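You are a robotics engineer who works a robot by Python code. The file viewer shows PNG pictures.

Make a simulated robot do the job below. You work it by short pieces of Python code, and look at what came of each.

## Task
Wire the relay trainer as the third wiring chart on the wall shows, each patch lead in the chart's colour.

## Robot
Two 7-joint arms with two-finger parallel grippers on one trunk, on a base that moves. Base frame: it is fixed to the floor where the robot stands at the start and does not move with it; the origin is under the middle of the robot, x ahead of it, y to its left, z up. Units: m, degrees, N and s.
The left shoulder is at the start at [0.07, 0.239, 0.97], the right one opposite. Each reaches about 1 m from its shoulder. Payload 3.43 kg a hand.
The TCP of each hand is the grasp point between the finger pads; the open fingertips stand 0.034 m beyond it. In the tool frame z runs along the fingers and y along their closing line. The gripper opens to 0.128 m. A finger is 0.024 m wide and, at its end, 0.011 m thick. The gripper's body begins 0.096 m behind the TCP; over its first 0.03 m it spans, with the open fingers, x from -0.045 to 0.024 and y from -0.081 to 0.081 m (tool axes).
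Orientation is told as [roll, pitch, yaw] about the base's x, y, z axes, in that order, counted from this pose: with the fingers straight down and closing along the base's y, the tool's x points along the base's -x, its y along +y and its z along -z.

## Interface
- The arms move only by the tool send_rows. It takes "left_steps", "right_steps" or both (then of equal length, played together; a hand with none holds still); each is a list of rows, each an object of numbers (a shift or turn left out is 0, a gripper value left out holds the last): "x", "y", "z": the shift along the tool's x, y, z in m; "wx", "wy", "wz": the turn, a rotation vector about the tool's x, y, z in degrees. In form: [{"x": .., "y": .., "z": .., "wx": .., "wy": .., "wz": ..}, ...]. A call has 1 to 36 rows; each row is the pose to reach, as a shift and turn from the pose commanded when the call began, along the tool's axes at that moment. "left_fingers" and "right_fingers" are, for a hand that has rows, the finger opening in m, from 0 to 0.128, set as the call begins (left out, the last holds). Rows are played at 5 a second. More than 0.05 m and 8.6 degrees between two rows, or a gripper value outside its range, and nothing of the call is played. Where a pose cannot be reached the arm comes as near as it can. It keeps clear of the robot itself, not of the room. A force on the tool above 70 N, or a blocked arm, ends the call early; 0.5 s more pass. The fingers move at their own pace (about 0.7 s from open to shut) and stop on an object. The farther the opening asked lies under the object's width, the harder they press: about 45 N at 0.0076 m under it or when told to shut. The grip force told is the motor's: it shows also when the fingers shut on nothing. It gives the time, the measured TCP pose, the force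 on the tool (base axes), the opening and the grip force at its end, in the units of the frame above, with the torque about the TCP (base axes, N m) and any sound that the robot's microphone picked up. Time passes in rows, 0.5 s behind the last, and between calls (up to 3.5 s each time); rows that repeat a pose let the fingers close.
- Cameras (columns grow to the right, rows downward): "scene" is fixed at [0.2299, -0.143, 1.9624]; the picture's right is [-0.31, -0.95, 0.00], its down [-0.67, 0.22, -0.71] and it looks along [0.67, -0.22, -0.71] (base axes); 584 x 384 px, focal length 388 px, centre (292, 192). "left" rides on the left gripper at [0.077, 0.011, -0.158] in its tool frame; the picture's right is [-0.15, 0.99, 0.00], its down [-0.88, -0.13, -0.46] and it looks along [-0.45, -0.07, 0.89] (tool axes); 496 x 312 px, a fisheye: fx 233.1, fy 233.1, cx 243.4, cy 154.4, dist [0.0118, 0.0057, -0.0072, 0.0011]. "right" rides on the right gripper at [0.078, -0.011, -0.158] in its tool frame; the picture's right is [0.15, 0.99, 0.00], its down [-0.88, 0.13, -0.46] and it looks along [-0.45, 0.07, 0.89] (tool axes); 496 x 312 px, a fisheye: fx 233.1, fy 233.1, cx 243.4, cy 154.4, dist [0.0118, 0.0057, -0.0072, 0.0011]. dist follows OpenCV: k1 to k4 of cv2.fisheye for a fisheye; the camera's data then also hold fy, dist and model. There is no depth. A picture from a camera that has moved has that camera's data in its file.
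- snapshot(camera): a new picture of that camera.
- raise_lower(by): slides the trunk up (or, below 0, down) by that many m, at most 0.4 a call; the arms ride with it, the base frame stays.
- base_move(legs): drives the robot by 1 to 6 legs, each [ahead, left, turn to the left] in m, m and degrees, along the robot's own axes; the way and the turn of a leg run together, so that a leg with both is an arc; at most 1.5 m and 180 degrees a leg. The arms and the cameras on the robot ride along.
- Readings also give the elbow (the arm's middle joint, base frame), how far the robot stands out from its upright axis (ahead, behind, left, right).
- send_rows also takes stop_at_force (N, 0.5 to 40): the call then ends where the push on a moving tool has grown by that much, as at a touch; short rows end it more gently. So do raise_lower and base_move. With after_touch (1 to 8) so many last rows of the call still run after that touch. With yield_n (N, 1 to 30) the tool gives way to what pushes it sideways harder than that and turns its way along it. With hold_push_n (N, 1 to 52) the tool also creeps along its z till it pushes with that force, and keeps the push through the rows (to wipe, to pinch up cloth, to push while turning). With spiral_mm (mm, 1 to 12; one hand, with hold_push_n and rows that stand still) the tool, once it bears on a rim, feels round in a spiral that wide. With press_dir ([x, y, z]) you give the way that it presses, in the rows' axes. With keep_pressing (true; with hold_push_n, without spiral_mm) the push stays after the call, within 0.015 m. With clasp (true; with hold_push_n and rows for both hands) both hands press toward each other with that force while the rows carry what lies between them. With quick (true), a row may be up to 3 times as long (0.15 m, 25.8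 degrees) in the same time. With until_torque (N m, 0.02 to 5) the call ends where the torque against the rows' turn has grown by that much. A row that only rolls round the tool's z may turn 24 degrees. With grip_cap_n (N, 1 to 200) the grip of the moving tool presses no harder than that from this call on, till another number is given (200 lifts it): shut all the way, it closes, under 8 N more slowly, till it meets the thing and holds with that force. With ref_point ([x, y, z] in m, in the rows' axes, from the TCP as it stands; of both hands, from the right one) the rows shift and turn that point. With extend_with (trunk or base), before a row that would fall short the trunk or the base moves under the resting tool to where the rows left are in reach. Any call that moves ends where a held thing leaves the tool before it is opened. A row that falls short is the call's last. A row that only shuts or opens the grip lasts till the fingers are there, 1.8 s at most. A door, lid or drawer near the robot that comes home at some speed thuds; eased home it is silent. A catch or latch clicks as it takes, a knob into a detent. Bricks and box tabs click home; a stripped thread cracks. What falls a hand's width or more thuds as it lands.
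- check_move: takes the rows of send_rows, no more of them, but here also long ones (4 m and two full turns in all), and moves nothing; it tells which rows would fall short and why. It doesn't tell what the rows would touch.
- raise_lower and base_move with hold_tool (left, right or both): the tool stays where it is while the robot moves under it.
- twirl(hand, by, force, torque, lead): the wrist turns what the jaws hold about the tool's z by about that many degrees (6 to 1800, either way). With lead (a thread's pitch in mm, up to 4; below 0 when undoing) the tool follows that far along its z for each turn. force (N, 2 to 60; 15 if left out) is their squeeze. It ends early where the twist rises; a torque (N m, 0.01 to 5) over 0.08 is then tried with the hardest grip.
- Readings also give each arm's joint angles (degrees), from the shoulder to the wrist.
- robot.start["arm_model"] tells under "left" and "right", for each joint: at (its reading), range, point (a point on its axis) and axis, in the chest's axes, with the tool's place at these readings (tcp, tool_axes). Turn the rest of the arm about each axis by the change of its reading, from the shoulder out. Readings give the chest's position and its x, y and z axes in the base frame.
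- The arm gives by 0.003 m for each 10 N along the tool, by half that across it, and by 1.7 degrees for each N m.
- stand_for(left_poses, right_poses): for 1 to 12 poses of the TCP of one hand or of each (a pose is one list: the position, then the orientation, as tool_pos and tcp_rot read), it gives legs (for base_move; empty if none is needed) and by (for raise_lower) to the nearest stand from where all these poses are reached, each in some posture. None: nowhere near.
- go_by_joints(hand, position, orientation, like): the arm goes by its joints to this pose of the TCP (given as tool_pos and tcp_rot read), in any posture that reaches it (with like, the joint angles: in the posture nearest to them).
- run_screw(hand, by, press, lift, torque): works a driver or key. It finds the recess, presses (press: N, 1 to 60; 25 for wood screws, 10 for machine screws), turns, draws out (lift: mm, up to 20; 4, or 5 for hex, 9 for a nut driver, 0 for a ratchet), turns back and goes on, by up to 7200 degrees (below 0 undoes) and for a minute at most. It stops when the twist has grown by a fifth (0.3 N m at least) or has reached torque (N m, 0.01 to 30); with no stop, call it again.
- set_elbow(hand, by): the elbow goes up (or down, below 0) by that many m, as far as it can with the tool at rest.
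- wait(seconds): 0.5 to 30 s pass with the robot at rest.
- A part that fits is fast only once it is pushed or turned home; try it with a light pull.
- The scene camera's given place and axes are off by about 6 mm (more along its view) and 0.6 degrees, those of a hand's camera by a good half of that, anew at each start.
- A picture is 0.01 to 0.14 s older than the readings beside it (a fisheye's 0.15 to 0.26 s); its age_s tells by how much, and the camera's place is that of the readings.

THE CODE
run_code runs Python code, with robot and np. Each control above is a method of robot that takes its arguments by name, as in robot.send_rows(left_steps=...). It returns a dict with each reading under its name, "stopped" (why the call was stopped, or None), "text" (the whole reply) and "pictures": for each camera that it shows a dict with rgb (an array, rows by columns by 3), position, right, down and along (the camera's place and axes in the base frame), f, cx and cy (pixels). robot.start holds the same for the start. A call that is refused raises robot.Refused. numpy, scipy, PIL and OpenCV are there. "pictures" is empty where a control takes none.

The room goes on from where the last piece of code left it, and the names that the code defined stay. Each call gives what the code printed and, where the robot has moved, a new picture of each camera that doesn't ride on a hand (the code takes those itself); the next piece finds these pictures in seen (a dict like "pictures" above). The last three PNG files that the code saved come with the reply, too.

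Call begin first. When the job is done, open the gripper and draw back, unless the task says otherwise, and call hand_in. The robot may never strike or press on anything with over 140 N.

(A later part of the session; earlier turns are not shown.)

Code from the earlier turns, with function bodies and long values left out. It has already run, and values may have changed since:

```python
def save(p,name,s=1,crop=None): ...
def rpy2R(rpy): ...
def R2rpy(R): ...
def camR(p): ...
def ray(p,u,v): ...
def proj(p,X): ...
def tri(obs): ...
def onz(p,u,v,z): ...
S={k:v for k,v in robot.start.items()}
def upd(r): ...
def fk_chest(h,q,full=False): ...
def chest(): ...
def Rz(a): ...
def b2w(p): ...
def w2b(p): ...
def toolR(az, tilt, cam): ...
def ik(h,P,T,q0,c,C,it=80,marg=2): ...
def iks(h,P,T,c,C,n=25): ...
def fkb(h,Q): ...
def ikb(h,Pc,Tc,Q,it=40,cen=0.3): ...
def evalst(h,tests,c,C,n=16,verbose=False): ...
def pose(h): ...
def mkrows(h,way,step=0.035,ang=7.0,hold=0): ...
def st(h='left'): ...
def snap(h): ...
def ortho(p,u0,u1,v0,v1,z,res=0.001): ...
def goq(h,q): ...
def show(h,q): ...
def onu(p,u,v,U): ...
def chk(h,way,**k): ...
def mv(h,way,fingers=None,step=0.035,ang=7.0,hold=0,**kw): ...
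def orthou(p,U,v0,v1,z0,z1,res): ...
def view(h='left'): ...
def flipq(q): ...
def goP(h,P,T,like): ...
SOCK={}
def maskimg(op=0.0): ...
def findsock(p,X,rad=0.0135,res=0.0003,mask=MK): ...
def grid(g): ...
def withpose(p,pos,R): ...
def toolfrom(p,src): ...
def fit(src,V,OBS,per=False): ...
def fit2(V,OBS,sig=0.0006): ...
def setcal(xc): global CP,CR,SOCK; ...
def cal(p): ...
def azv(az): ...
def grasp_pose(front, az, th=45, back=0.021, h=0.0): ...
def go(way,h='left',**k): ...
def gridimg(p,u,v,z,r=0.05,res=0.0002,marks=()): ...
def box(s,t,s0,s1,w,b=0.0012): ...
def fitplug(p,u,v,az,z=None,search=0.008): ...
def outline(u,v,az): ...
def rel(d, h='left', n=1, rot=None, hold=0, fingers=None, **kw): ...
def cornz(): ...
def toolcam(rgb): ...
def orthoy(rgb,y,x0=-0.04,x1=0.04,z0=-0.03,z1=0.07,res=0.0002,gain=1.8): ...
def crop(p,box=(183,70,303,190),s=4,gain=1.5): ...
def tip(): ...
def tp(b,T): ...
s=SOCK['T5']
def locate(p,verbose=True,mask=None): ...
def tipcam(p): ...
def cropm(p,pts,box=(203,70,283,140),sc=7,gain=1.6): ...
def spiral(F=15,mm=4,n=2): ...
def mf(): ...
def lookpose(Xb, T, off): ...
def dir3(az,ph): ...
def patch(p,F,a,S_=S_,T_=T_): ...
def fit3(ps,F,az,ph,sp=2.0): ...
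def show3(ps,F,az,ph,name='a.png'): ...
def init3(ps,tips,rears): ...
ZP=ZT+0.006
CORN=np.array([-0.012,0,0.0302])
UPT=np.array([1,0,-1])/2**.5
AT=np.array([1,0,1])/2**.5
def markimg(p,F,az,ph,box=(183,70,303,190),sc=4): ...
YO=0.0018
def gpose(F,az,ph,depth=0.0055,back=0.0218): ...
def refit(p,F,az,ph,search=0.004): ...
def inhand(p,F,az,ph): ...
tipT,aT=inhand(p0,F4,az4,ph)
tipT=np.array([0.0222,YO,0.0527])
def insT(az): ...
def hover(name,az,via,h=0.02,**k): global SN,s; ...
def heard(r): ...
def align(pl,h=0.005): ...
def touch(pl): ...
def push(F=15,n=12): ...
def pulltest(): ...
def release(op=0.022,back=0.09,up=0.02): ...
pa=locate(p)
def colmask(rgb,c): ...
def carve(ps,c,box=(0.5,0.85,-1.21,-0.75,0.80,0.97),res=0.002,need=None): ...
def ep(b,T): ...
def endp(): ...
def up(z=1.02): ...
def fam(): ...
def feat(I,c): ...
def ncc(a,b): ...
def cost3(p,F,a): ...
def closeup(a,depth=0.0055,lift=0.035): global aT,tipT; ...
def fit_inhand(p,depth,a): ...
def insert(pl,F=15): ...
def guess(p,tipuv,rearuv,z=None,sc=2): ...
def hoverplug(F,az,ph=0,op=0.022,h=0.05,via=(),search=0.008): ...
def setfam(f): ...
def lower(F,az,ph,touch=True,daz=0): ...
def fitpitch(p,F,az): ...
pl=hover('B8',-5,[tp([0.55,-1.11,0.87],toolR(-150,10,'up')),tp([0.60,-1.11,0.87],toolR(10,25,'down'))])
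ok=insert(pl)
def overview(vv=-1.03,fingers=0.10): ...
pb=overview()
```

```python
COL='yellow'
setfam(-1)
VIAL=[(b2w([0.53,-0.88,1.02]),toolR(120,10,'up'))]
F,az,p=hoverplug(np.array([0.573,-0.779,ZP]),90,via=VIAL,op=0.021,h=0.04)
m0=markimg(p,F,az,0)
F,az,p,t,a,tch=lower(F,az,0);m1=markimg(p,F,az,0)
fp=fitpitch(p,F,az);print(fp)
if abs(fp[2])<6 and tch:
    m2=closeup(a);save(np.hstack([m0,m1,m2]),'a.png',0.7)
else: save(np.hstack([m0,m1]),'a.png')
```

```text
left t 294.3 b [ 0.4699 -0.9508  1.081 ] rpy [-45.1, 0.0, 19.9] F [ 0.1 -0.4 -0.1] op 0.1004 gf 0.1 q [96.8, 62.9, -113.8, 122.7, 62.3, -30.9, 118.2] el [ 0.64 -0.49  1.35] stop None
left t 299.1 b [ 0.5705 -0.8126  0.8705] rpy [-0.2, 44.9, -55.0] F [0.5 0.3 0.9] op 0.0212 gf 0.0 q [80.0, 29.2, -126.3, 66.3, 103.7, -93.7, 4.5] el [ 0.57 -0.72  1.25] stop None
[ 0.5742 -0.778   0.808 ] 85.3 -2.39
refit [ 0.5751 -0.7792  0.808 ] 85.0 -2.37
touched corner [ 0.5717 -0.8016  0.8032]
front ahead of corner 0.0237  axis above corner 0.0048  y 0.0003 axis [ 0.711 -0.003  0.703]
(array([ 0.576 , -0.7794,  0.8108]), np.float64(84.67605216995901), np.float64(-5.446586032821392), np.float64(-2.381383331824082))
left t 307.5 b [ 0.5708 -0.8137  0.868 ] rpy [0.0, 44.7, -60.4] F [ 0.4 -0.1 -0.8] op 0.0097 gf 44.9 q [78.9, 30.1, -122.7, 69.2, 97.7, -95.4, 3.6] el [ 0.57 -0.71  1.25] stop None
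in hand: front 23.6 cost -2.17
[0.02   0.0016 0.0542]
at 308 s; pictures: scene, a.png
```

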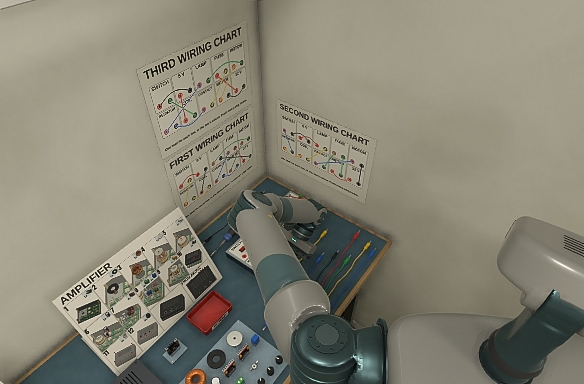

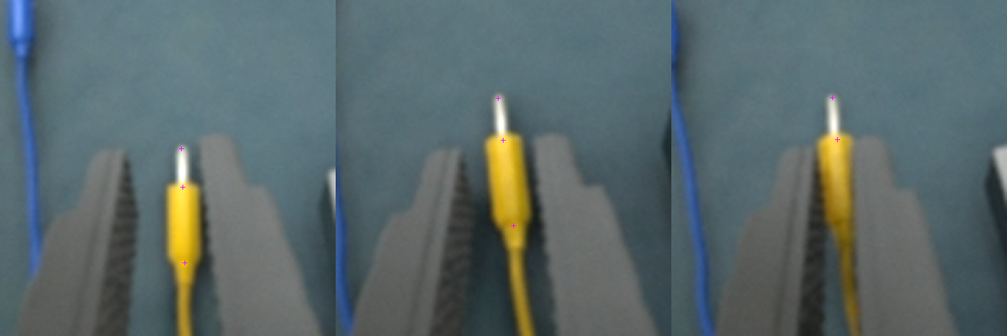

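```python
pl=hover('B6',-5,[tp([0.57,-0.86,0.90],toolR(100,10,'up')),tp([0.60,-0.97,0.91],toolR(-40,25,'down')),tp([0.64,-1.03,0.88],toolR(-10,43,'down'))])
save(pl,'l.png',1.6)
```

```text
left t 313.0 b [ 0.6224 -1.0427  0.9081] rpy [0.1, -45.5, 30.0] F [-0.6  0.4  0.2] op 0.0097 gf 44.8 q [77.4, 25.2, -111.5, 76.0, 41.5, -82.4, 123.2] el [ 0.55 -0.74  1.24] stop None
locate n 13 shift mm [ 1.1  0.6 -0.1] rot [ 0.03  0.   -0.04] rms px 0.1
tip-s [ 0.0013 -0.0014  0.0189]
at 313 s; pictures: scene, l.png
```

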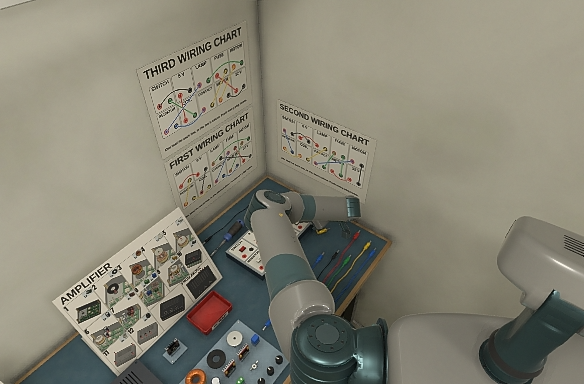

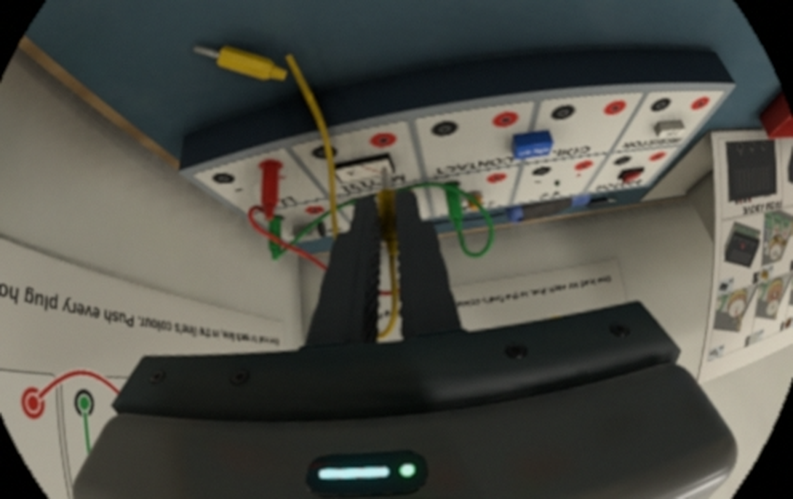

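```python
ok=insert(pl);print(ok)
if ok:
    p=release(op=0.019);pa=locate(p);save(pa,'b.png',2)
```

```text
locate n 10 shift mm [ 1.3  0.7 -0.8] rot [ 0.03 -0.03 -0.03] rms px 0.07
tip-s [-0.0012  0.0005  0.0043]
["stopped in row 12 (left hand): the force on the tool changed by as much as was asked; the commanded pose now lies on the row's line, as far along as the tool got"]
locate n 10 shift mm [ 1.  -0.4  1.4] rot [ 0.09 -0.08 -0.08] rms px 0.09
touch tip-s [-0.0012  0.0006 -0.0027] F [-2.4  0.4  0.9]
['the left tool went since the first touch: [-0.0016, -0.0016, -0.0077]', 'stopped in row 2 (left hand): it sank and bears again, or is held from two sides; the commanded pose is now the measured one']
locate n 9 shift mm [0.5 0.2 0.4] rot [ 0.08 -0.11 -0.22] rms px 0.11
end tip-s [-0.0009  0.0005 -0.0112]
False
at 322 s; pictures: scene, a.png
```

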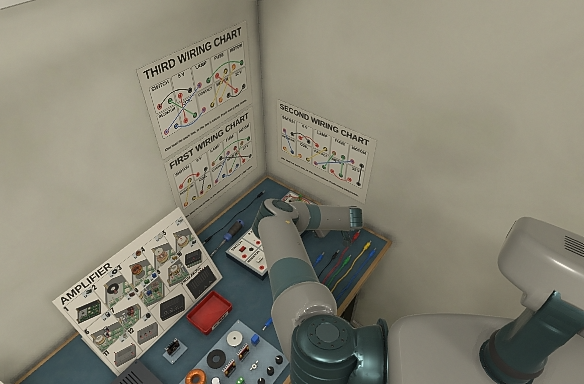

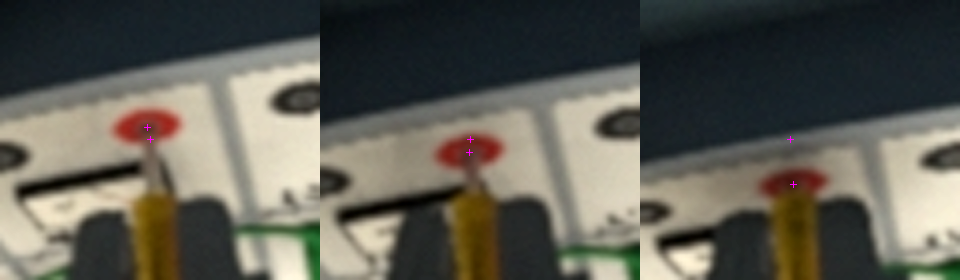

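```python
rel([0,0,0],hold=3);print(mf(),S['left_wrist_torque'],tip()-s)
r_=spiral(22,1);print(heard(r_),mf());st()
pl=locate(cal(view()));print(tipcam(pl)-s)
save(cropm(pl,[s,tipcam(pl)],sc=5),'a.png')
```

```text
[-1.9  1.6  2.4] [-0.05, 0.11, 0.03] [-0.0015  0.001  -0.012 ]
['the left tool went since the first touch: [0.0001, -0.0001, -0.0008]'] [-1.3  2.6  7.8]
left t 340.1 b [ 0.6195 -1.041   0.8754] rpy [0.2, -48.7, 31.6] F [1.1 1.8 6. ] op 0.0097 gf 45.2 q [70.1, 23.2, -105.3, 71.2, 33.4, -85.5, 122.8] el [ 0.53 -0.74  1.19] stop None
locate n 13 shift mm [-0.1  1.8  0.5] rot [ 0.12  0.09 -0.56] rms px 0.15
[-0.0003  0.0005 -0.0119]
at 340 s; pictures: scene, a.png
```

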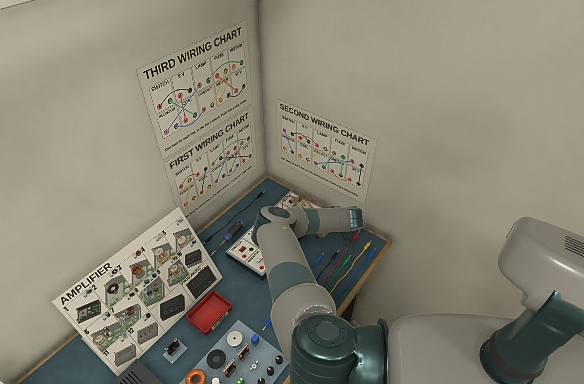

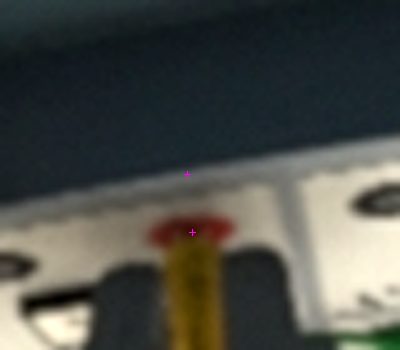

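```python
r_=push(20,12);print(heard(r_),mf(),S['left_wrist_torque']);st()
pl=locate(cal(view()));print(tipcam(pl)-s)
save(cropm(pl,[s,tipcam(pl)],sc=5),'a.png')
```

```text
['heard: snap'] [ 0.5  4.3 16.3] [0.35, -0.19, 0.17]
left t 342.7 b [ 0.619  -1.0403  0.8716] rpy [0.8, -49.3, 31.0] F [ 0.8  5.5 18.9] op 0.0097 gf 45.2 q [69.5, 22.4, -105.4, 69.7, 32.8, -85.2, 122.4] el [ 0.52 -0.75  1.19] stop None
locate n 11 shift mm [ 0.  -0.4 -0.2] rot [ 0.07 -0.03 -0.06] rms px 0.16
[ 0.0002  0.0008 -0.0158]
at 343 s; pictures: scene, a.png
```

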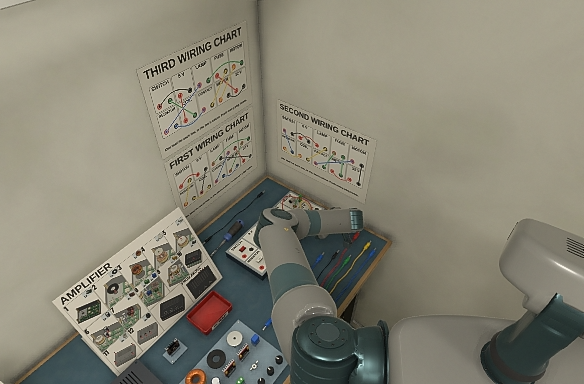

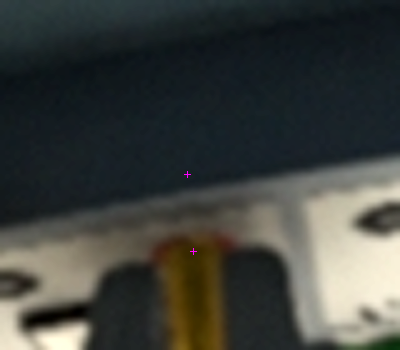

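```python
def pulltest():
    rel([0,0,0],hold=3);f=mf()
    for i in range(3):
        if f[2]>5: rel([0,0,(f[2]-3)/4000],n=2,hold=3);f=mf()
    z0=tip()[2];tot=0
    for i in range(6):
        dz=float(np.clip((f[2]+2.8)/3800,0.0004,0.002));tot+=dz
        r=rel([0,0,dz],hold=3);f=mf()
        if f[2]<-2 or tot>0.0055: break
    print('pull',f,'rose %.4f'%(tip()[2]-z0),heard(r))
    ok=f[2]<-2 and tip()[2]-z0<0.0015
    rel([0,0,f[2]/3300-0.0002],hold=1)
    return ok
def insert(pl,F=20):
    pl=align(pl);m1=cropm(pl,[s,tipcam(pl)],sc=4)
    pl=touch(pl);m2=cropm(pl,[s,tipcam(pl)],sc=4)
    dz=(tipcam(pl)-s)[2]
    if dz>0.0035:
        save(np.hstack([m1,m2]),'a.png');print('met something above the socket');return False
    r=push(F,18) if dz<-0.004 else spiral(F,4 if dz>-0.002 else 2);h=heard(r);print(h)
    if not any('snap' in l for l in h) and (tip()-s)[2]<-0.008:
        r=push(F+3,12);h=heard(r);print(h)
    pl=locate(cal(view()));e=tipcam(pl)-s;print('end tip-s',e)
    save(np.hstack([m1,m2,cropm(pl,[s,tipcam(pl)],sc=4)]),'a.png')
    if not any('snap' in l for l in h): return False
    return pulltest()
ok=pulltest()
if ok:
    p=release(op=0.019);pa=locate(p);save(pa,'b.png',2)
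```

```text
pull [ 3.1 -1.1 -3.1] rose -0.0012 []
[]
locate n 9 shift mm [-0.4  0.5 -0.5] rot [ 0.    0.   -0.09] rms px 0.21
at 354 s; pictures: scene, b.png
```

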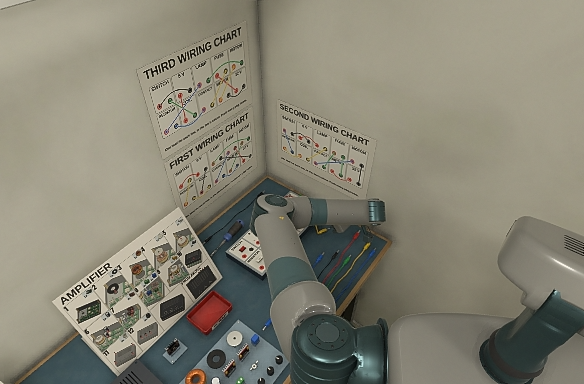

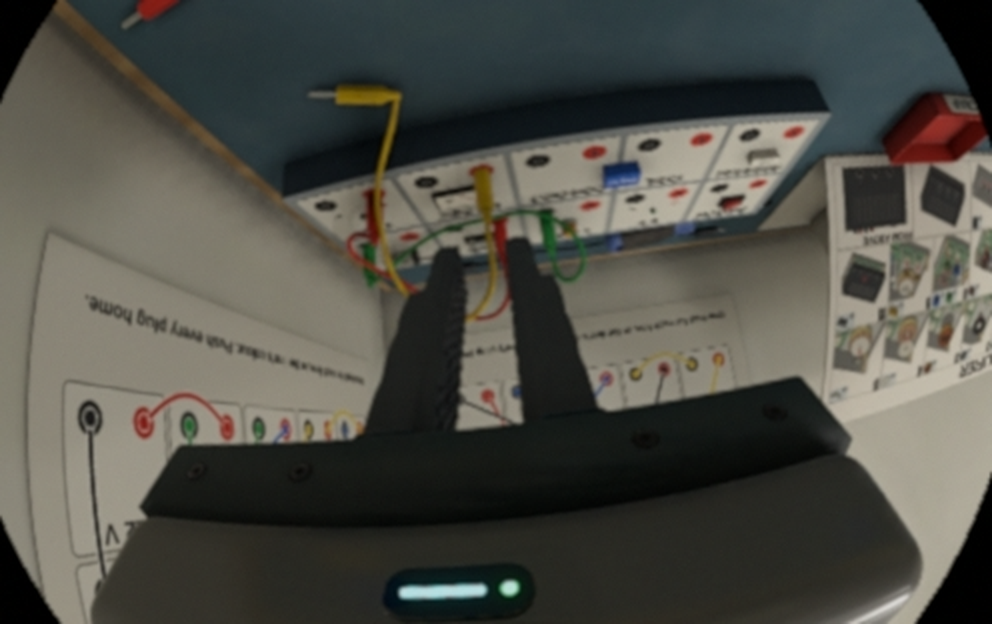

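```python
F,az=guess(pa,(308,95),(400,96));F,az,c_=refit(pa,F,az,0,0.006);print(F,az,c_)
setfam(1)
def cpose(F,az,th=15,back=0.024,h=0.0005):
    T=toolR(az,th,'up');c=np.array([F[0],F[1],F[2]-0.006+h])-back*dir3(az,0)
    return b2w(c)-T@(CORN+[0,YO,0]),T
P,T=cpose(F,az)
go([(P+[0,0,0.15],T),(P+b2w(0.015*dir3(az,0))+[0,0,0.05],T)],fingers=0.024,hold=2);st()
p=cal(view());F,az,c_=refit(p,F,az,0,0.008);print(F,az,c_)
save(markimg(p,F,az,0,(143,50,343,220),3),'a.png')
```

```text
len 0.0552
[ 0.5721 -1.1134  0.808 ] -115.39483363914123 -2.216056002896785
left t 364.7 b [ 0.4689 -0.9505  1.0793] rpy [-45.0, -0.1, 20.0] F [-0.   0.6  0.5] op 0.0185 gf 0.0 q [94.2, 63.0, -111.8, 122.6, -119.1, 31.5, -61.5] el [ 0.64 -0.49  1.35] stop None
left t 369.5 b [ 0.5796 -1.1082  0.8849] rpy [0.2, 15.0, 99.6] F [ 1.5 -0.7  0.2] op 0.0238 gf 0.0 q [76.5, 25.4, -103.0, 49.8, -77.9, 55.0, -35.3] el [ 0.54 -0.74  1.24] stop None
[ 0.573 -1.112  0.808] -116.55595112334927 -2.2500416838102066
at 369 s; pictures: scene, a.png
```

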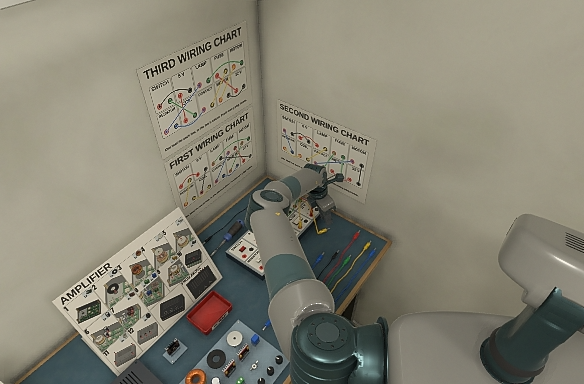

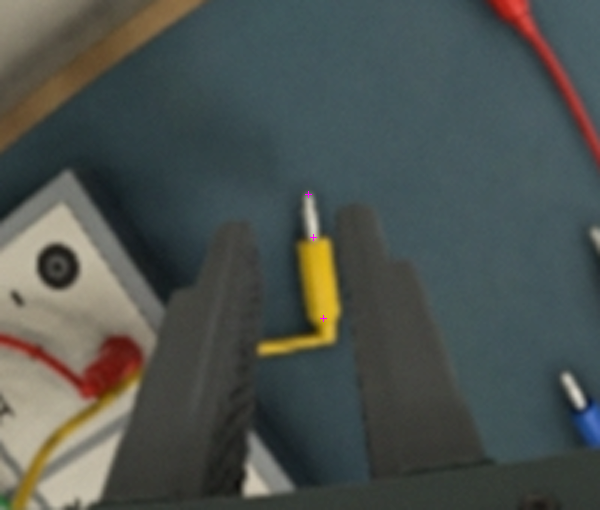

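```python
def cgrab(F,az,th=15,back=0.020):
    P,T=cpose(F,az,th,back)
    r=go([(P+b2w(0.008*dir3(az,0))+[0,0,0.02],T),(P+[0,0,0.008],T)],step=0.008,stop_at_force=4,hold=1)
    if r['stopped']: raise RuntimeError('bumped')
    r=rel([0,0,-0.012],n=12,stop_at_force=2.5);print('touched' if r['stopped'] else 'no touch',cornz())
    rel([0,0,0.0008],hold=4,fingers=0.0);print('opening',S['left_opening'])
    if not 0.008<S['left_opening']<0.012: raise RuntimeError('bad grip')
def cplace(F,az,th=15,back=0.020,via=(),op=0.024):
    P,T=cpose(F,az,th,back)
    go(list(via)+[(P+[0,0,0.02],T),(P+[0,0,0.007],T)],step=0.02,ang=6,hold=1)
    r=rel([0,0,-0.011],n=11,stop_at_force=2.5);print('touched' if r['stopped'] else 'no touch',cornz())
    rel([0,0,0.001],hold=3,fingers=op)
    rel([0,0,0.04],n=4,hold=1)
def hi(F,az,h,th=15,back=0.020):
    P,T=cpose(np.array([F[0],F[1],ZP]),az,th,back);return (P+[0,0,h],T)
cgrab(F,az)
rel([0,0,0.025],n=3)
go([hi([0.50,-1.14],-130,0.03),hi([0.425,-1.15],-135,0.03)],step=0.015,hold=1,stop_at_force=5);st()
F=np.array([0.492,-1.165,ZP]);az=-118
cplace(F,az)
p=cal(view());F,az,c_=refit(p,F,az,0,0.008);print(F,az,c_)
save(markimg(p,F,az,0,(143,50,343,220),3),'a.png')
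```

```text
touched [ 0.5812 -1.0951  0.8036]
opening 0.0095
left t 383.6 b [ 0.4389 -1.1412  0.864 ] rpy [0.2, 14.6, 80.1] F [-0.   0.1 -0.6] op 0.0095 gf 45.3 q [74.9, 17.0, -103.3, 54.9, -81.8, 55.7, -40.4] el [ 0.5  -0.78  1.23] stop None
touched [ 0.5016 -1.1482  0.8026]
[ 0.4906 -1.1633  0.808 ] -119.94291951990346 -2.2599020135840036
at 390 s; pictures: scene, a.png
```

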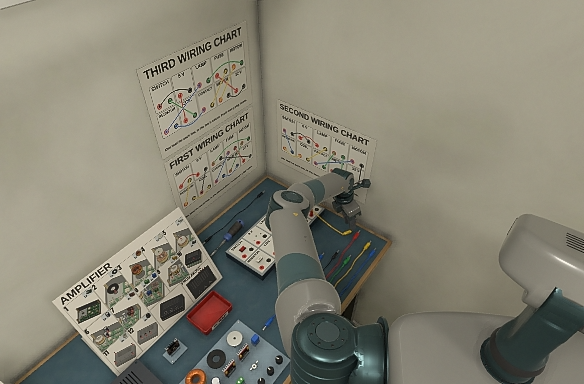

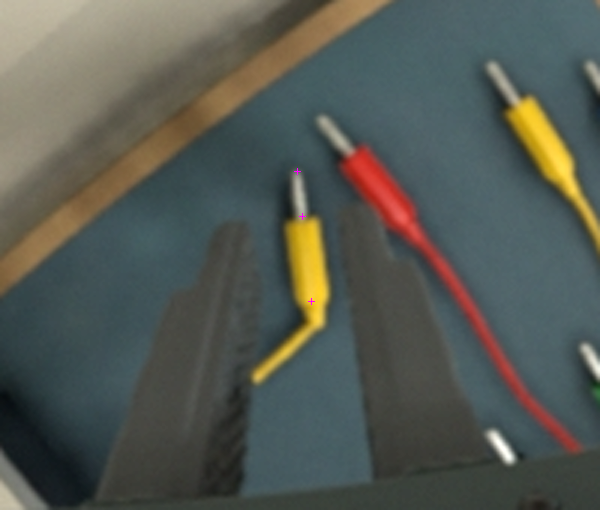

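```python
def pick(F,az,via=(),op=0.020,h=0.035,daz=0,direct=False):
    P,T=gpose(F,az,0)
    go(list(via)+([] if direct else [(P+[0,0,0.10],T)])+[(P+[0,0,h],T)],fingers=op,hold=2);st()
    p=cal(view());F,az,c=refit(p,F,az,0,0.008);print(F,round(az,1),round(c,2))
    m0=markimg(p,F,az,0)
    if c>-1.7: save(m0,'a.png');print('poor fit');return False
    F,az,p,t,a,tch=lower(F,az,0,daz=daz);m1=markimg(p,F,az,0)
    fp=fitpitch(p,F,az);print('pitch',round(fp[2],1))
    globals().update(Fl=F,azl=az,al=a)
    if abs(fp[2])<7 and tch and cornz()[2]<0.8048:
        m2=closeup(a);save(np.hstack([m0,m1,m2]),'a.png',0.7);return True
    save(np.hstack([m0,m1]),'a.png');return False
print(pick(F,az,direct=True,h=0.04))
```

```text
left t 391.7 b [ 0.5108 -1.1329  0.8731] rpy [-0.1, 44.8, 95.0] F [ 0.   0.2 -0.6] op 0.0196 gf 0.0 q [61.5, 32.3, -83.9, 60.5, -69.0, 35.7, -55.1] el [ 0.56 -0.67  1.16] stop None
[ 0.4932 -1.1617  0.808 ] -119.6 -2.17
refit [ 0.493  -1.1619  0.808 ] -119.6 -2.13
touched corner [ 0.5049 -1.1435  0.801 ]
front ahead of corner 0.0220  axis above corner 0.0070  y -0.0002 axis [ 0.705 -0.002  0.71 ]
pitch -1.2
left t 400.2 b [ 0.5106 -1.1325  0.8676] rpy [0.1, 45.2, 95.5] F [ 0.4  0.4 -1.2] op 0.0095 gf 45.0 q [60.5, 32.2, -83.0, 60.2, -69.1, 35.4, -55.5] el [ 0.56 -0.67  1.16] stop None
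in hand: front 23.0 cost -2.04
[0.0194 0.0016 0.054 ]
True
at 400 s; pictures: scene, a.png
```

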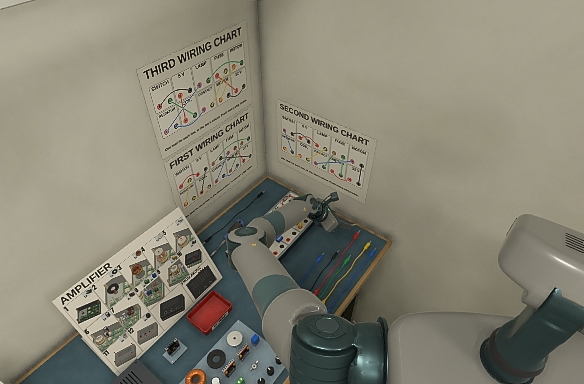

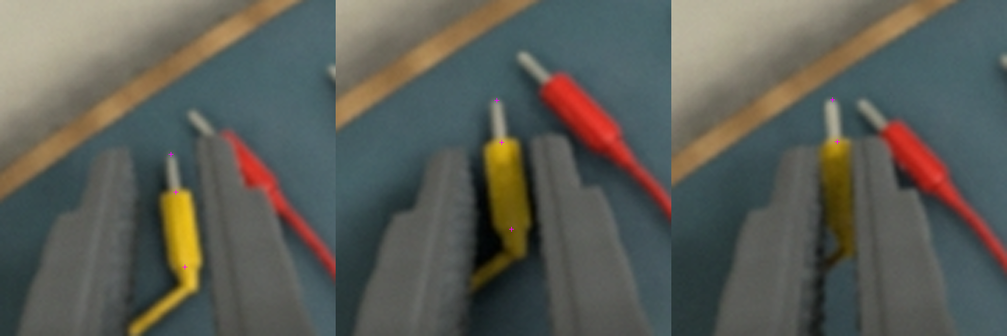

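```python
pl=hover('T8',-8,[tp([0.52,-1.11,0.89],toolR(-140,10,'up')),tp([0.60,-1.09,0.93],toolR(10,25,'down')),tp([0.70,-1.10,0.915],toolR(-8,43,'down')),tp([0.726,-1.115,0.89],insT(-8))],h=0.028)
save(pl,'l.png',2)
```

```text
left t 405.6 b [ 0.7032 -1.1179  0.9161] rpy [0.2, -45.0, 27.1] F [-0.3 -0.3  0.2] op 0.0095 gf 44.9 q [80.2, 14.7, -123.0, 45.4, -122.9, 61.5, -72.5] el [ 0.49 -0.8   1.25] stop None
locate n 5 shift mm [0.9 1.6 2.2] rot [ 0.1  -0.    0.02] rms px 0.24
tip-s [ 0.0015 -0.0007  0.0297]
at 406 s; pictures: scene, l.png
```

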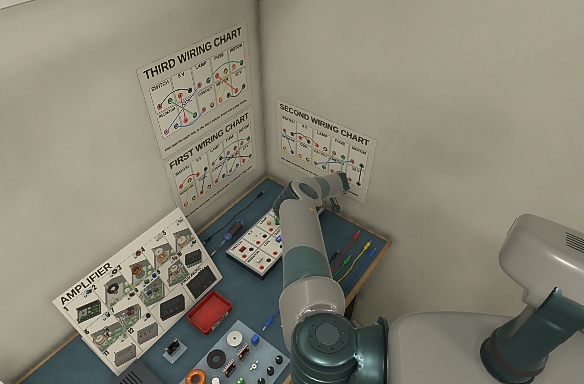

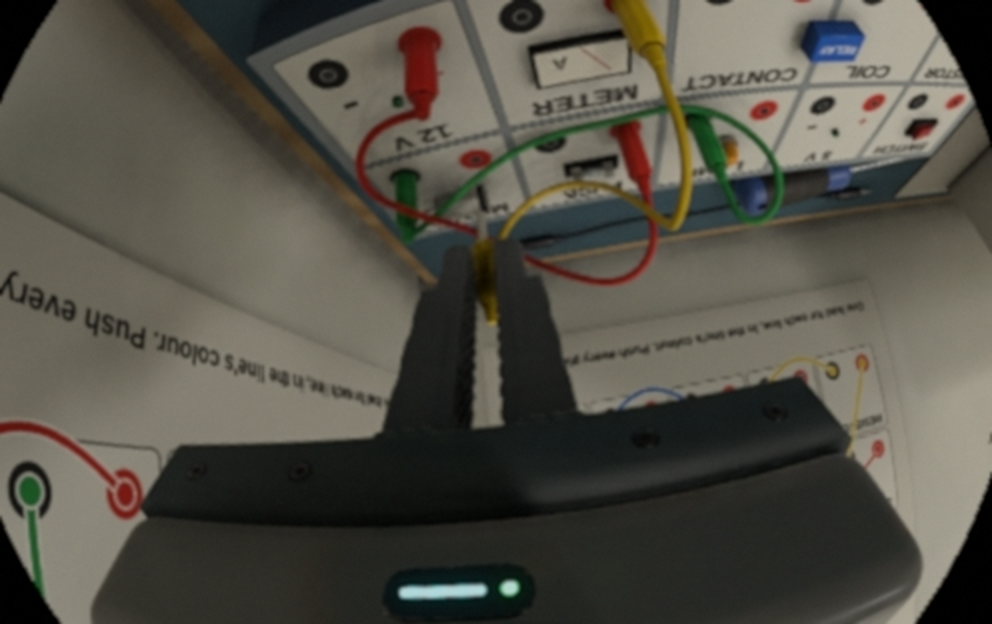

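```python
def align(pl,h=0.005):
    e=s+[0,0,h]-tipcam(pl)
    rel([e[0],e[1],0],hold=1)
    r=rel([0,0,e[2]],n=max(2,int(abs(e[2])/0.004)),hold=2,stop_at_force=4)
    if r['stopped']: print('align met something')
    pl=locate(cal(view()));print('tip-s',tipcam(pl)-s);return pl
ok=insert(pl);print(ok)
if ok:
    p=release(op=0.019,back=0.08,up=0.04);pa=locate(p);save(pa,'b.png',2)
```

```text
locate n 5 shift mm [ 0.7 -0.1  0.4] rot [ 0.04 -0.02 -0.01] rms px 0.03
tip-s [ 0.0006 -0.      0.0052]
["stopped in row 15 (left hand): the force on the tool changed by as much as was asked; the commanded pose now lies on the row's line, as far along as the tool got"]
locate n 6 shift mm [0.8 0.3 0.6] rot [ 0.04 -0.02  0.01] rms px 0.05
touch tip-s [-0.0008  0.0004 -0.0055] F [1.6 1.9 1.2]
['heard: snap']
locate n 7 shift mm [ 0.2 -0.7 -0.9] rot [ 0.14 -0.01  0.14] rms px 0.11
end tip-s [-0.0005  0.0001 -0.0172]
pull [ 1.8  1.3 -3.9] rose 0.0001 []
True
[]
locate n 7 shift mm [ 0.5  0.2 -0.3] rot [ 0.03 -0.04 -0.08] rms px 0.08
at 430 s; pictures: scene, a.png, b.png
```

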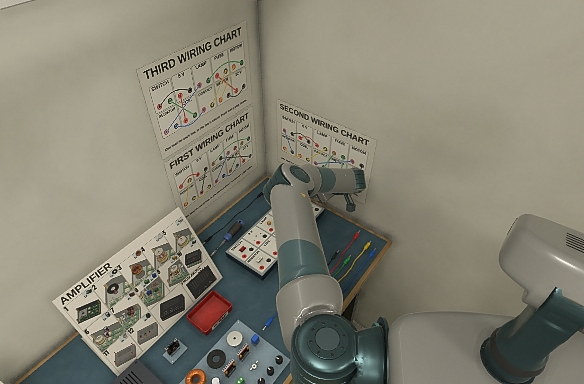

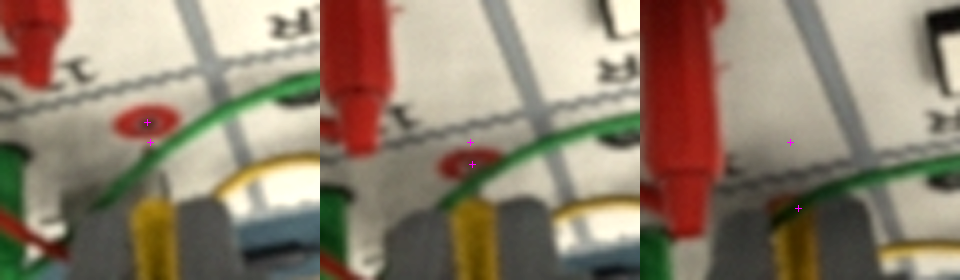

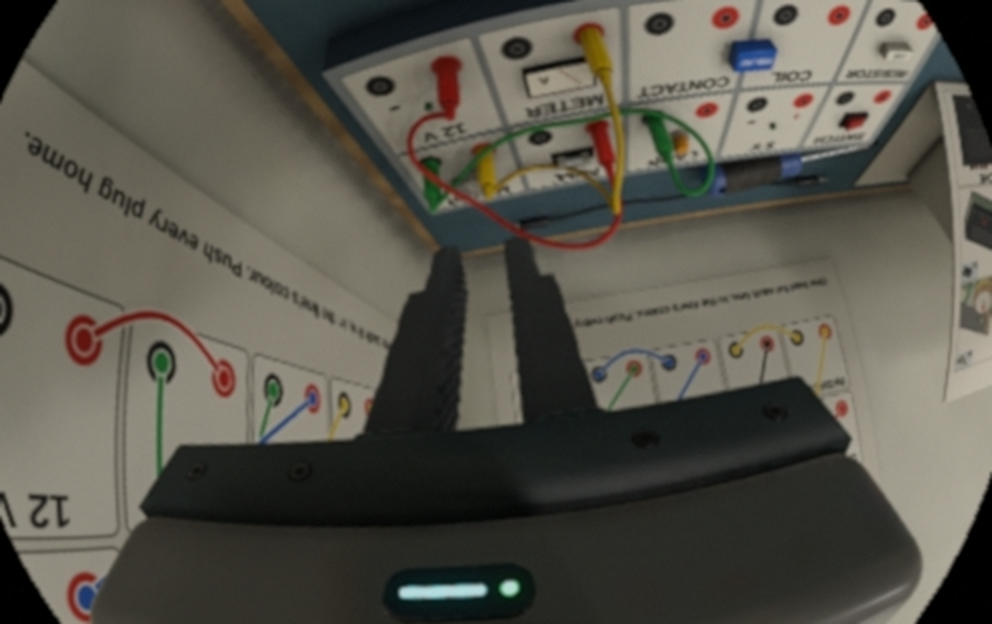

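```python
pb=overview(-1.05,0.10);pb=locate(pb)
go([(b2w([0.56,-0.95,1.05]),toolR(0,0,'down'))],hold=2)
pc=locate(cal(view()))
save(crop(pb,(150,20,330,200),4,1.3),'a.png')
save(gridimg(pc,0.58,-0.93,ZP,0.29,0.0007),'b.png')
```

```text
left t 435.0 b [ 0.6798 -1.0471  0.9994] rpy [0.0, 24.9, 125.2] F [ 0.6 -0.9 -0.1] op 0.0996 gf 0.0 q [84.2, 44.9, -100.6, 70.4, -86.4, 49.9, -5.9] el [ 0.62 -0.62  1.3 ] stop None
few sockets ['B9']
locate n 3 shift mm [-0.6  0.1 -0.3] rot [-0.1   0.04  0.24] rms px 0.08
at 438 s; pictures: scene, a.png, b.png
```

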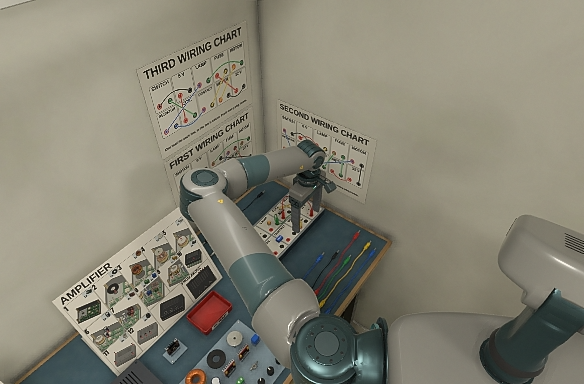

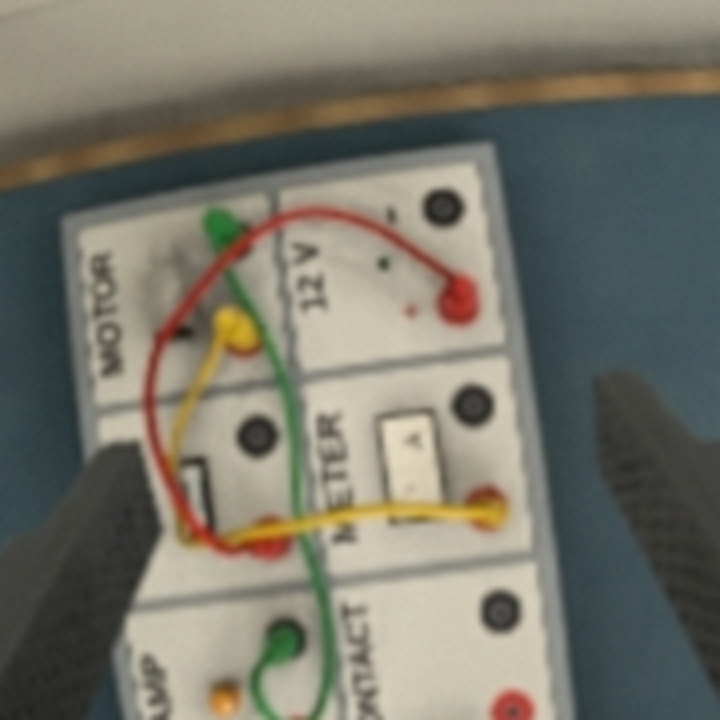

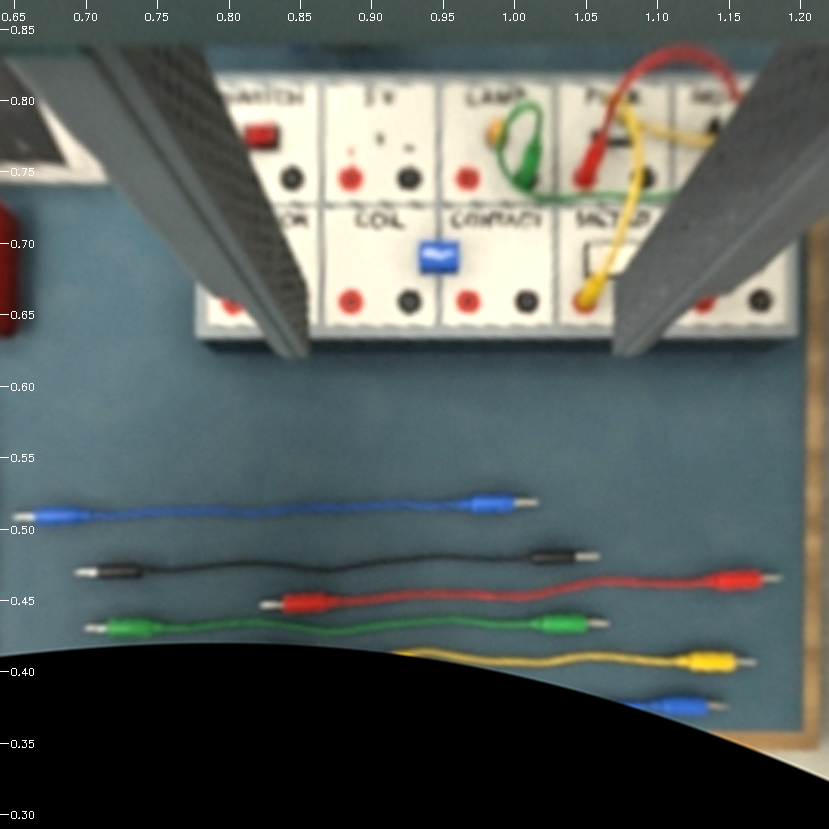

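```python
setfam(-1)
ok=pick(np.array([0.412,-0.818,ZP]),90,via=[(b2w([0.45,-0.88,1.02]),toolR(120,10,'up'))],h=0.04);print(ok)
```

```text
left t 445.8 b [ 0.4706 -0.9499  1.0799] rpy [-44.9, 0.0, 19.8] F [-0.7  0.4  0. ] op 0.0996 gf 0.0 q [94.4, 63.1, -111.9, 122.3, 62.1, -31.3, 117.3] el [ 0.65 -0.49  1.35] stop None
left t 450.4 b [ 0.4107 -0.852   0.8739] rpy [0.2, 44.9, -54.8] F [-0.1 -0.5 -0.6] op 0.0194 gf 0.0 q [80.4, 19.3, -125.0, 77.9, 109.8, -91.2, 24.3] el [ 0.52 -0.78  1.26] stop None
[ 0.414  -0.8235  0.808 ] 89.2 -2.39
refit [ 0.4133 -0.823   0.808 ] 89.3 -2.37
touched corner [ 0.4109 -0.8449  0.8038]
front ahead of corner 0.0220  axis above corner 0.0042  y -0.0002 axis [ 0.708 -0.004  0.706]
pitch -5.1
left t 458.2 b [ 0.412  -0.8571  0.8686] rpy [-0.5, 44.9, -56.1] F [-0.9  0.8  0. ] op 0.0097 gf 45.1 q [80.0, 18.5, -124.8, 76.3, 109.5, -91.5, 22.6] el [ 0.51 -0.78  1.25] stop None
in hand: front 22.0 cost -2.16
[0.0188 0.0016 0.0531]
True
at 458 s; pictures: scene, a.png
```

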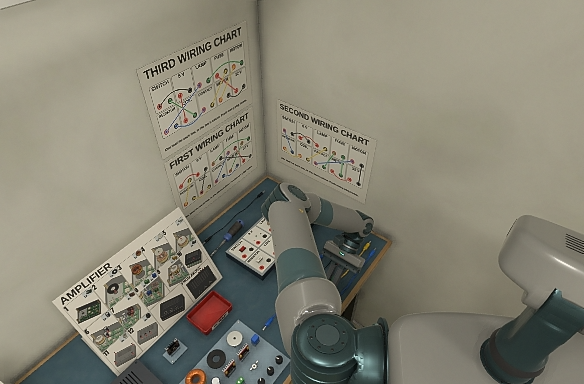

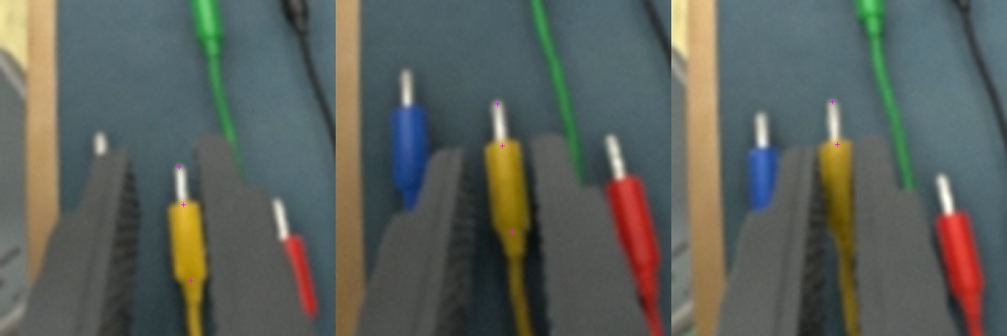

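```python
go([tp([0.45,-0.89,0.91],toolR(110,10,'up')),tp([0.52,-1.0,0.935],toolR(-35,25,'down')),tp([0.58,-1.10,0.93],toolR(-15,40,'down')),tp([0.67,-1.12,0.925],toolR(-10,42,'down'))],step=0.02,ang=6,hold=2);st()
p=cal(view());save(p,'a.png',1.5)
pl=hover('B5',-5,[tp([0.62,-1.06,0.925],toolR(-8,44,'down')),tp([0.63,-1.003,0.90],toolR(-5,45,'down'))])
save(pl,'l.png',1.5)
```

```text
left t 464.2 b [ 0.65   -1.1169  0.978 ] rpy [-0.4, -42.0, 25.1] F [0.5 1.  0.4] op 0.0097 gf 44.7 q [88.3, 18.9, -121.4, 63.9, 57.9, -69.2, 111.6] el [ 0.52 -0.79  1.31] stop None
left t 467.0 b [ 0.62   -1.0052  0.9106] rpy [0.4, -44.9, 29.6] F [ 0.6 -0.8 -0.4] op 0.0097 gf 44.7 q [83.0, 26.9, -122.6, 84.0, 45.8, -79.8, 131.5] el [ 0.56 -0.74  1.27] stop None
locate n 12 shift mm [-0.1  0.6  0.6] rot [ 0.13 -0.12  0.15] rms px 0.24
tip-s [-0.0023 -0.0011  0.024 ]
at 467 s; pictures: scene, a.png, l.png
```

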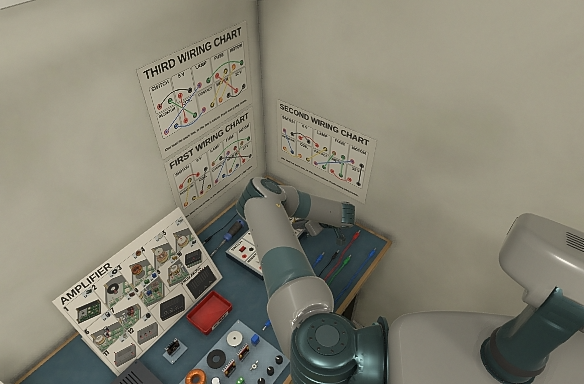

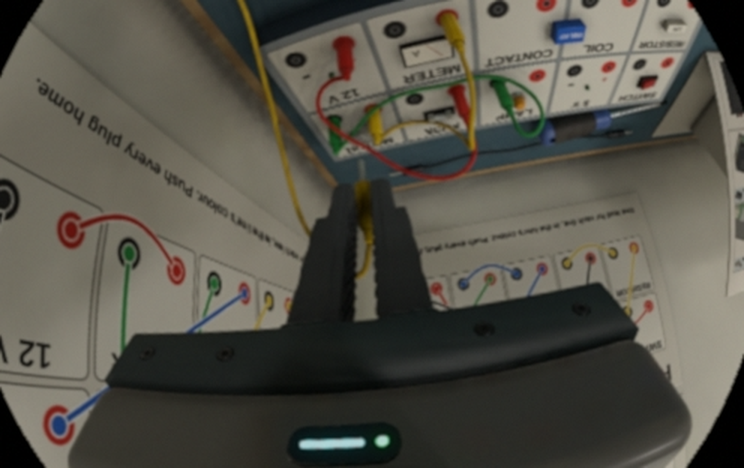

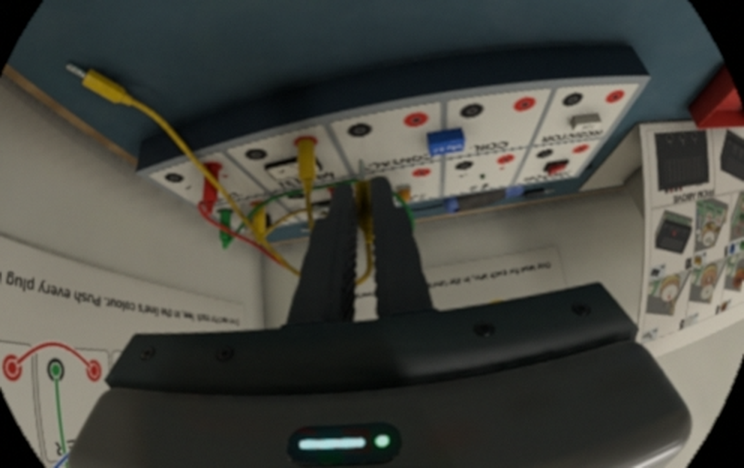

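```python
ok=insert(pl);print(ok)
if ok:
    p=release(op=0.019);pa=locate(p);save(pa,'b.png',2)
```

```text
locate n 9 shift mm [ 1.4 -0.3  0.7] rot [ 0.1  -0.02 -0.07] rms px 0.05
tip-s [0.0008 0.0007 0.003 ]
["stopped in row 6 (left hand): the force on the tool changed by as much as was asked; the commanded pose now lies on the row's line, as far along as the tool got"]
locate n 11 shift mm [-0.3  1.1  0.4] rot [ 0.08 -0.03 -0.17] rms px 0.08
touch tip-s [ 0.0009 -0.0001  0.0014] F [0.1 0.8 0.7]
['the left tool went since the first touch: [0.0013, -0.0012, -0.0121]', 'stopped in row 2 (left hand): it sank and bears again, or is held from two sides; the commanded pose is now the measured one']
[]
locate n 7 shift mm [1.1 0.8 0.7] rot [ 0.1  -0.06 -0.05] rms px 0.13
end tip-s [ 0.0034  0.0007 -0.0118]
False
at 486 s; pictures: scene, a.png
```

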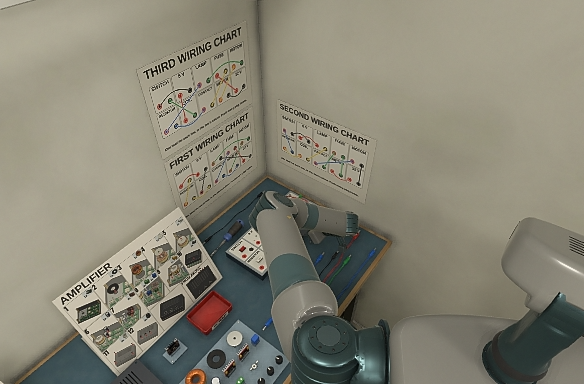

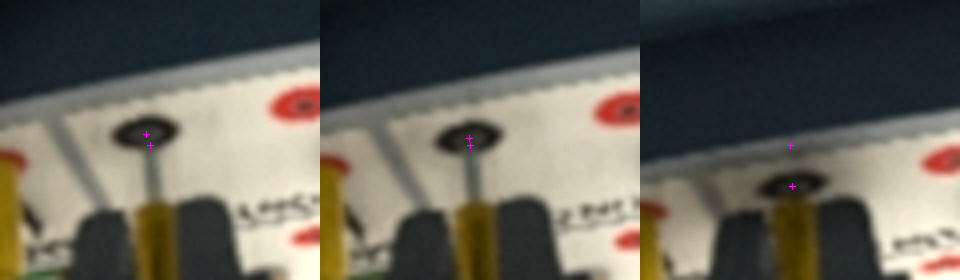

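```python
rel([0,0,0],hold=3);st();P,T=pose('left')
print(mf(),'torque',w2b(S['left_wrist_torque']),'axis',w2b(T@aT))
Fm=np.array(S['left_mean force']);Mt=np.array(S['left_wrist_torque'])
mouth=b2w(s);print('torque about mouth',w2b(Mt+np.cross(P-mouth,Fm)))
```

```text
left t 486.9 b [ 0.621  -1.0054  0.8727] rpy [2.0, -49.2, 32.4] F [-4.1  5.2 21.8] op 0.0097 gf 45.0 q [77.0, 23.0, -120.8, 75.4, 42.9, -82.6, 132.6] el [ 0.54 -0.76  1.23] stop None
[-4.   4.4 21.5] torque [ 0.0777 -0.6038  0.1   ] axis [ 0.0723  0.0214 -0.9972]
torque about mouth [-0.1291 -0.1927 -0.0235]
at 487 s; pictures: scene
```

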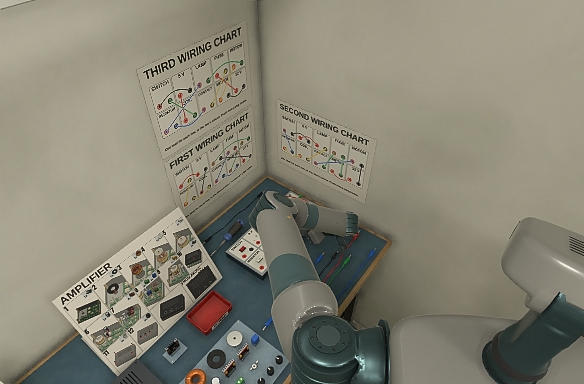

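```python
def unload():
    rel([0,0,0],hold=2);f=mf()
    for i in range(3):
        if f[2]>3: rel([0,0,(f[2]-1.5)/4000],n=2,hold=3);f=mf()
    return f
def regrip(az):
    global tipT,aT
    print(unload())
    dz=(tip()-s)[2]
    rel([0,0,0],hold=3,fingers=0.015)
    aT=AT.copy();tipT=CORN+0.0055*UPT+0.038*AT+[0,0.0016,0]
    go([tp(s+[0,0,dz],insT(az))],step=0.003,ang=2,hold=2)
    pl=locate(cal(view()));e=s+[0,0,dz]-tipcam(pl);rel(e,hold=2)
    pl=locate(cal(view()));print('regrip',tipcam(pl)-s);m=cropm(pl,[s,tipcam(pl)],sc=4)
    rel([0,0,0],hold=5,fingers=0.0);print(mf(),S['left_opening'])
    return m
m1=regrip(-5)
r_=push(20,16);print(heard(r_),mf());st()
pl=locate(cal(view()));print(tipcam(pl)-s)
save(np.hstack([m1,cropm(pl,[s,tipcam(pl)],sc=4)]),'a.png')
```

```text
[-3.9  3.7  5.5]
locate n 8 shift mm [ 0.8  0.8 -0.3] rot [ 0.13 -0.07  0.1 ] rms px 0.13
locate n 8 shift mm [1.8 0.8 0.7] rot [ 0.08 -0.05 -0.03] rms px 0.12
regrip [ 0.0003  0.0001 -0.0137]
[0.3 0.8 0.6] 0.0096
['heard: snap'] [ 0.3  4.4 16.4]
left t 499.5 b [ 0.6219 -1.0026  0.87  ] rpy [0.0, -45.4, 30.1] F [ 0.9  5.3 20. ] op 0.0096 gf 44.5 q [77.1, 26.3, -119.3, 79.0, 41.5, -78.7, 130.6] el [ 0.55 -0.73  1.24] stop None
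locate n 7 shift mm [ 0.4  0.5 -0.1] rot [ 0.05 -0.04 -0.04] rms px 0.07
[ 0.0003  0.0004 -0.0176]
at 500 s; pictures: scene, a.png
```

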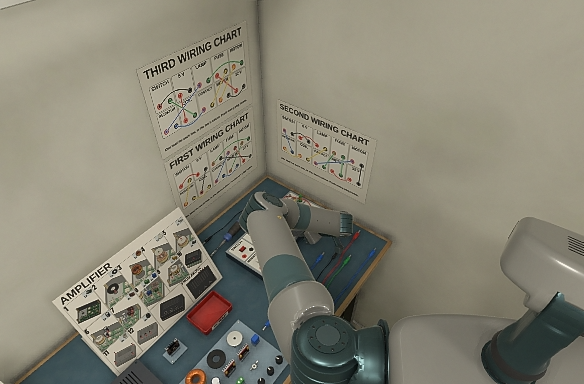

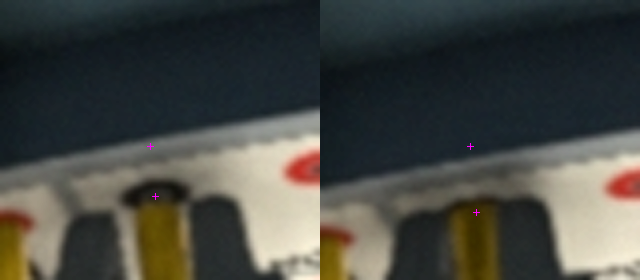

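```python
def regrip(az):
    global tipT,aT
    print(unload())
    dz=-0.0115
    rel([0,0,0],hold=3,fingers=0.015)
    aT=AT.copy();tipT=CORN+0.0055*UPT+0.0385*AT+[0,0.0016,0]
    go([tp(s+[0,0,dz],insT(az))],step=0.003,ang=2,hold=2)
    pl=locate(cal(view()));e=s+[0,0,dz]-tipcam(pl);rel(e,hold=2)
    pl=locate(cal(view()));print('regrip',tipcam(pl)-s);m=cropm(pl,[s,tipcam(pl)],sc=4)
    rel([0,0,0],hold=5,fingers=0.0);print(mf(),S['left_opening'])
    return m
def hover(name,az,via,h=0.02,**k):
    global s,SN,AZI
    s=SOCK[name];SN=name;AZI=az
    go(list(via)+[tp(s+[0,0,h],insT(az))],step=0.02,ang=6,hold=2,**k);st()
    p=cal(view());pl=locate(p);print('tip-s',tipcam(pl)-s);return pl
def insert(pl,F=20):
    pl=align(pl);ims=[cropm(pl,[s,tipcam(pl)],sc=3)]
    pl=touch(pl);ims.append(cropm(pl,[s,tipcam(pl)],sc=3))
    dz=(tipcam(pl)-s)[2]
    if dz>0.0035:
        save(np.hstack(ims),'a.png');print('met something above the socket');return False
    r=push(F,18) if dz<-0.004 else spiral(F,4 if dz>-0.002 else 2);h=heard(r);print(h)
    if not any('snap' in l for l in h) and -0.0145<(tip()-s)[2]<-0.009:
        ims.append(regrip(AZI));r=push(F,16);h=heard(r);print(h)
    pl=locate(cal(view()));e=tipcam(pl)-s;print('end tip-s',e)
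    save(np.hstack(ims+[cropm(pl,[s,tipcam(pl)],sc=3)]),'a.png')
    if not any('snap' in l for l in h): return False
    return pulltest()
ok=pulltest()
if ok:
    p=release(op=0.019);pa=locate(p);save(pa,'b.png',2)
```

```text
pull [-1.3  0.3 -3.2] rose 0.0028 []
at 507 s; pictures: scene
```

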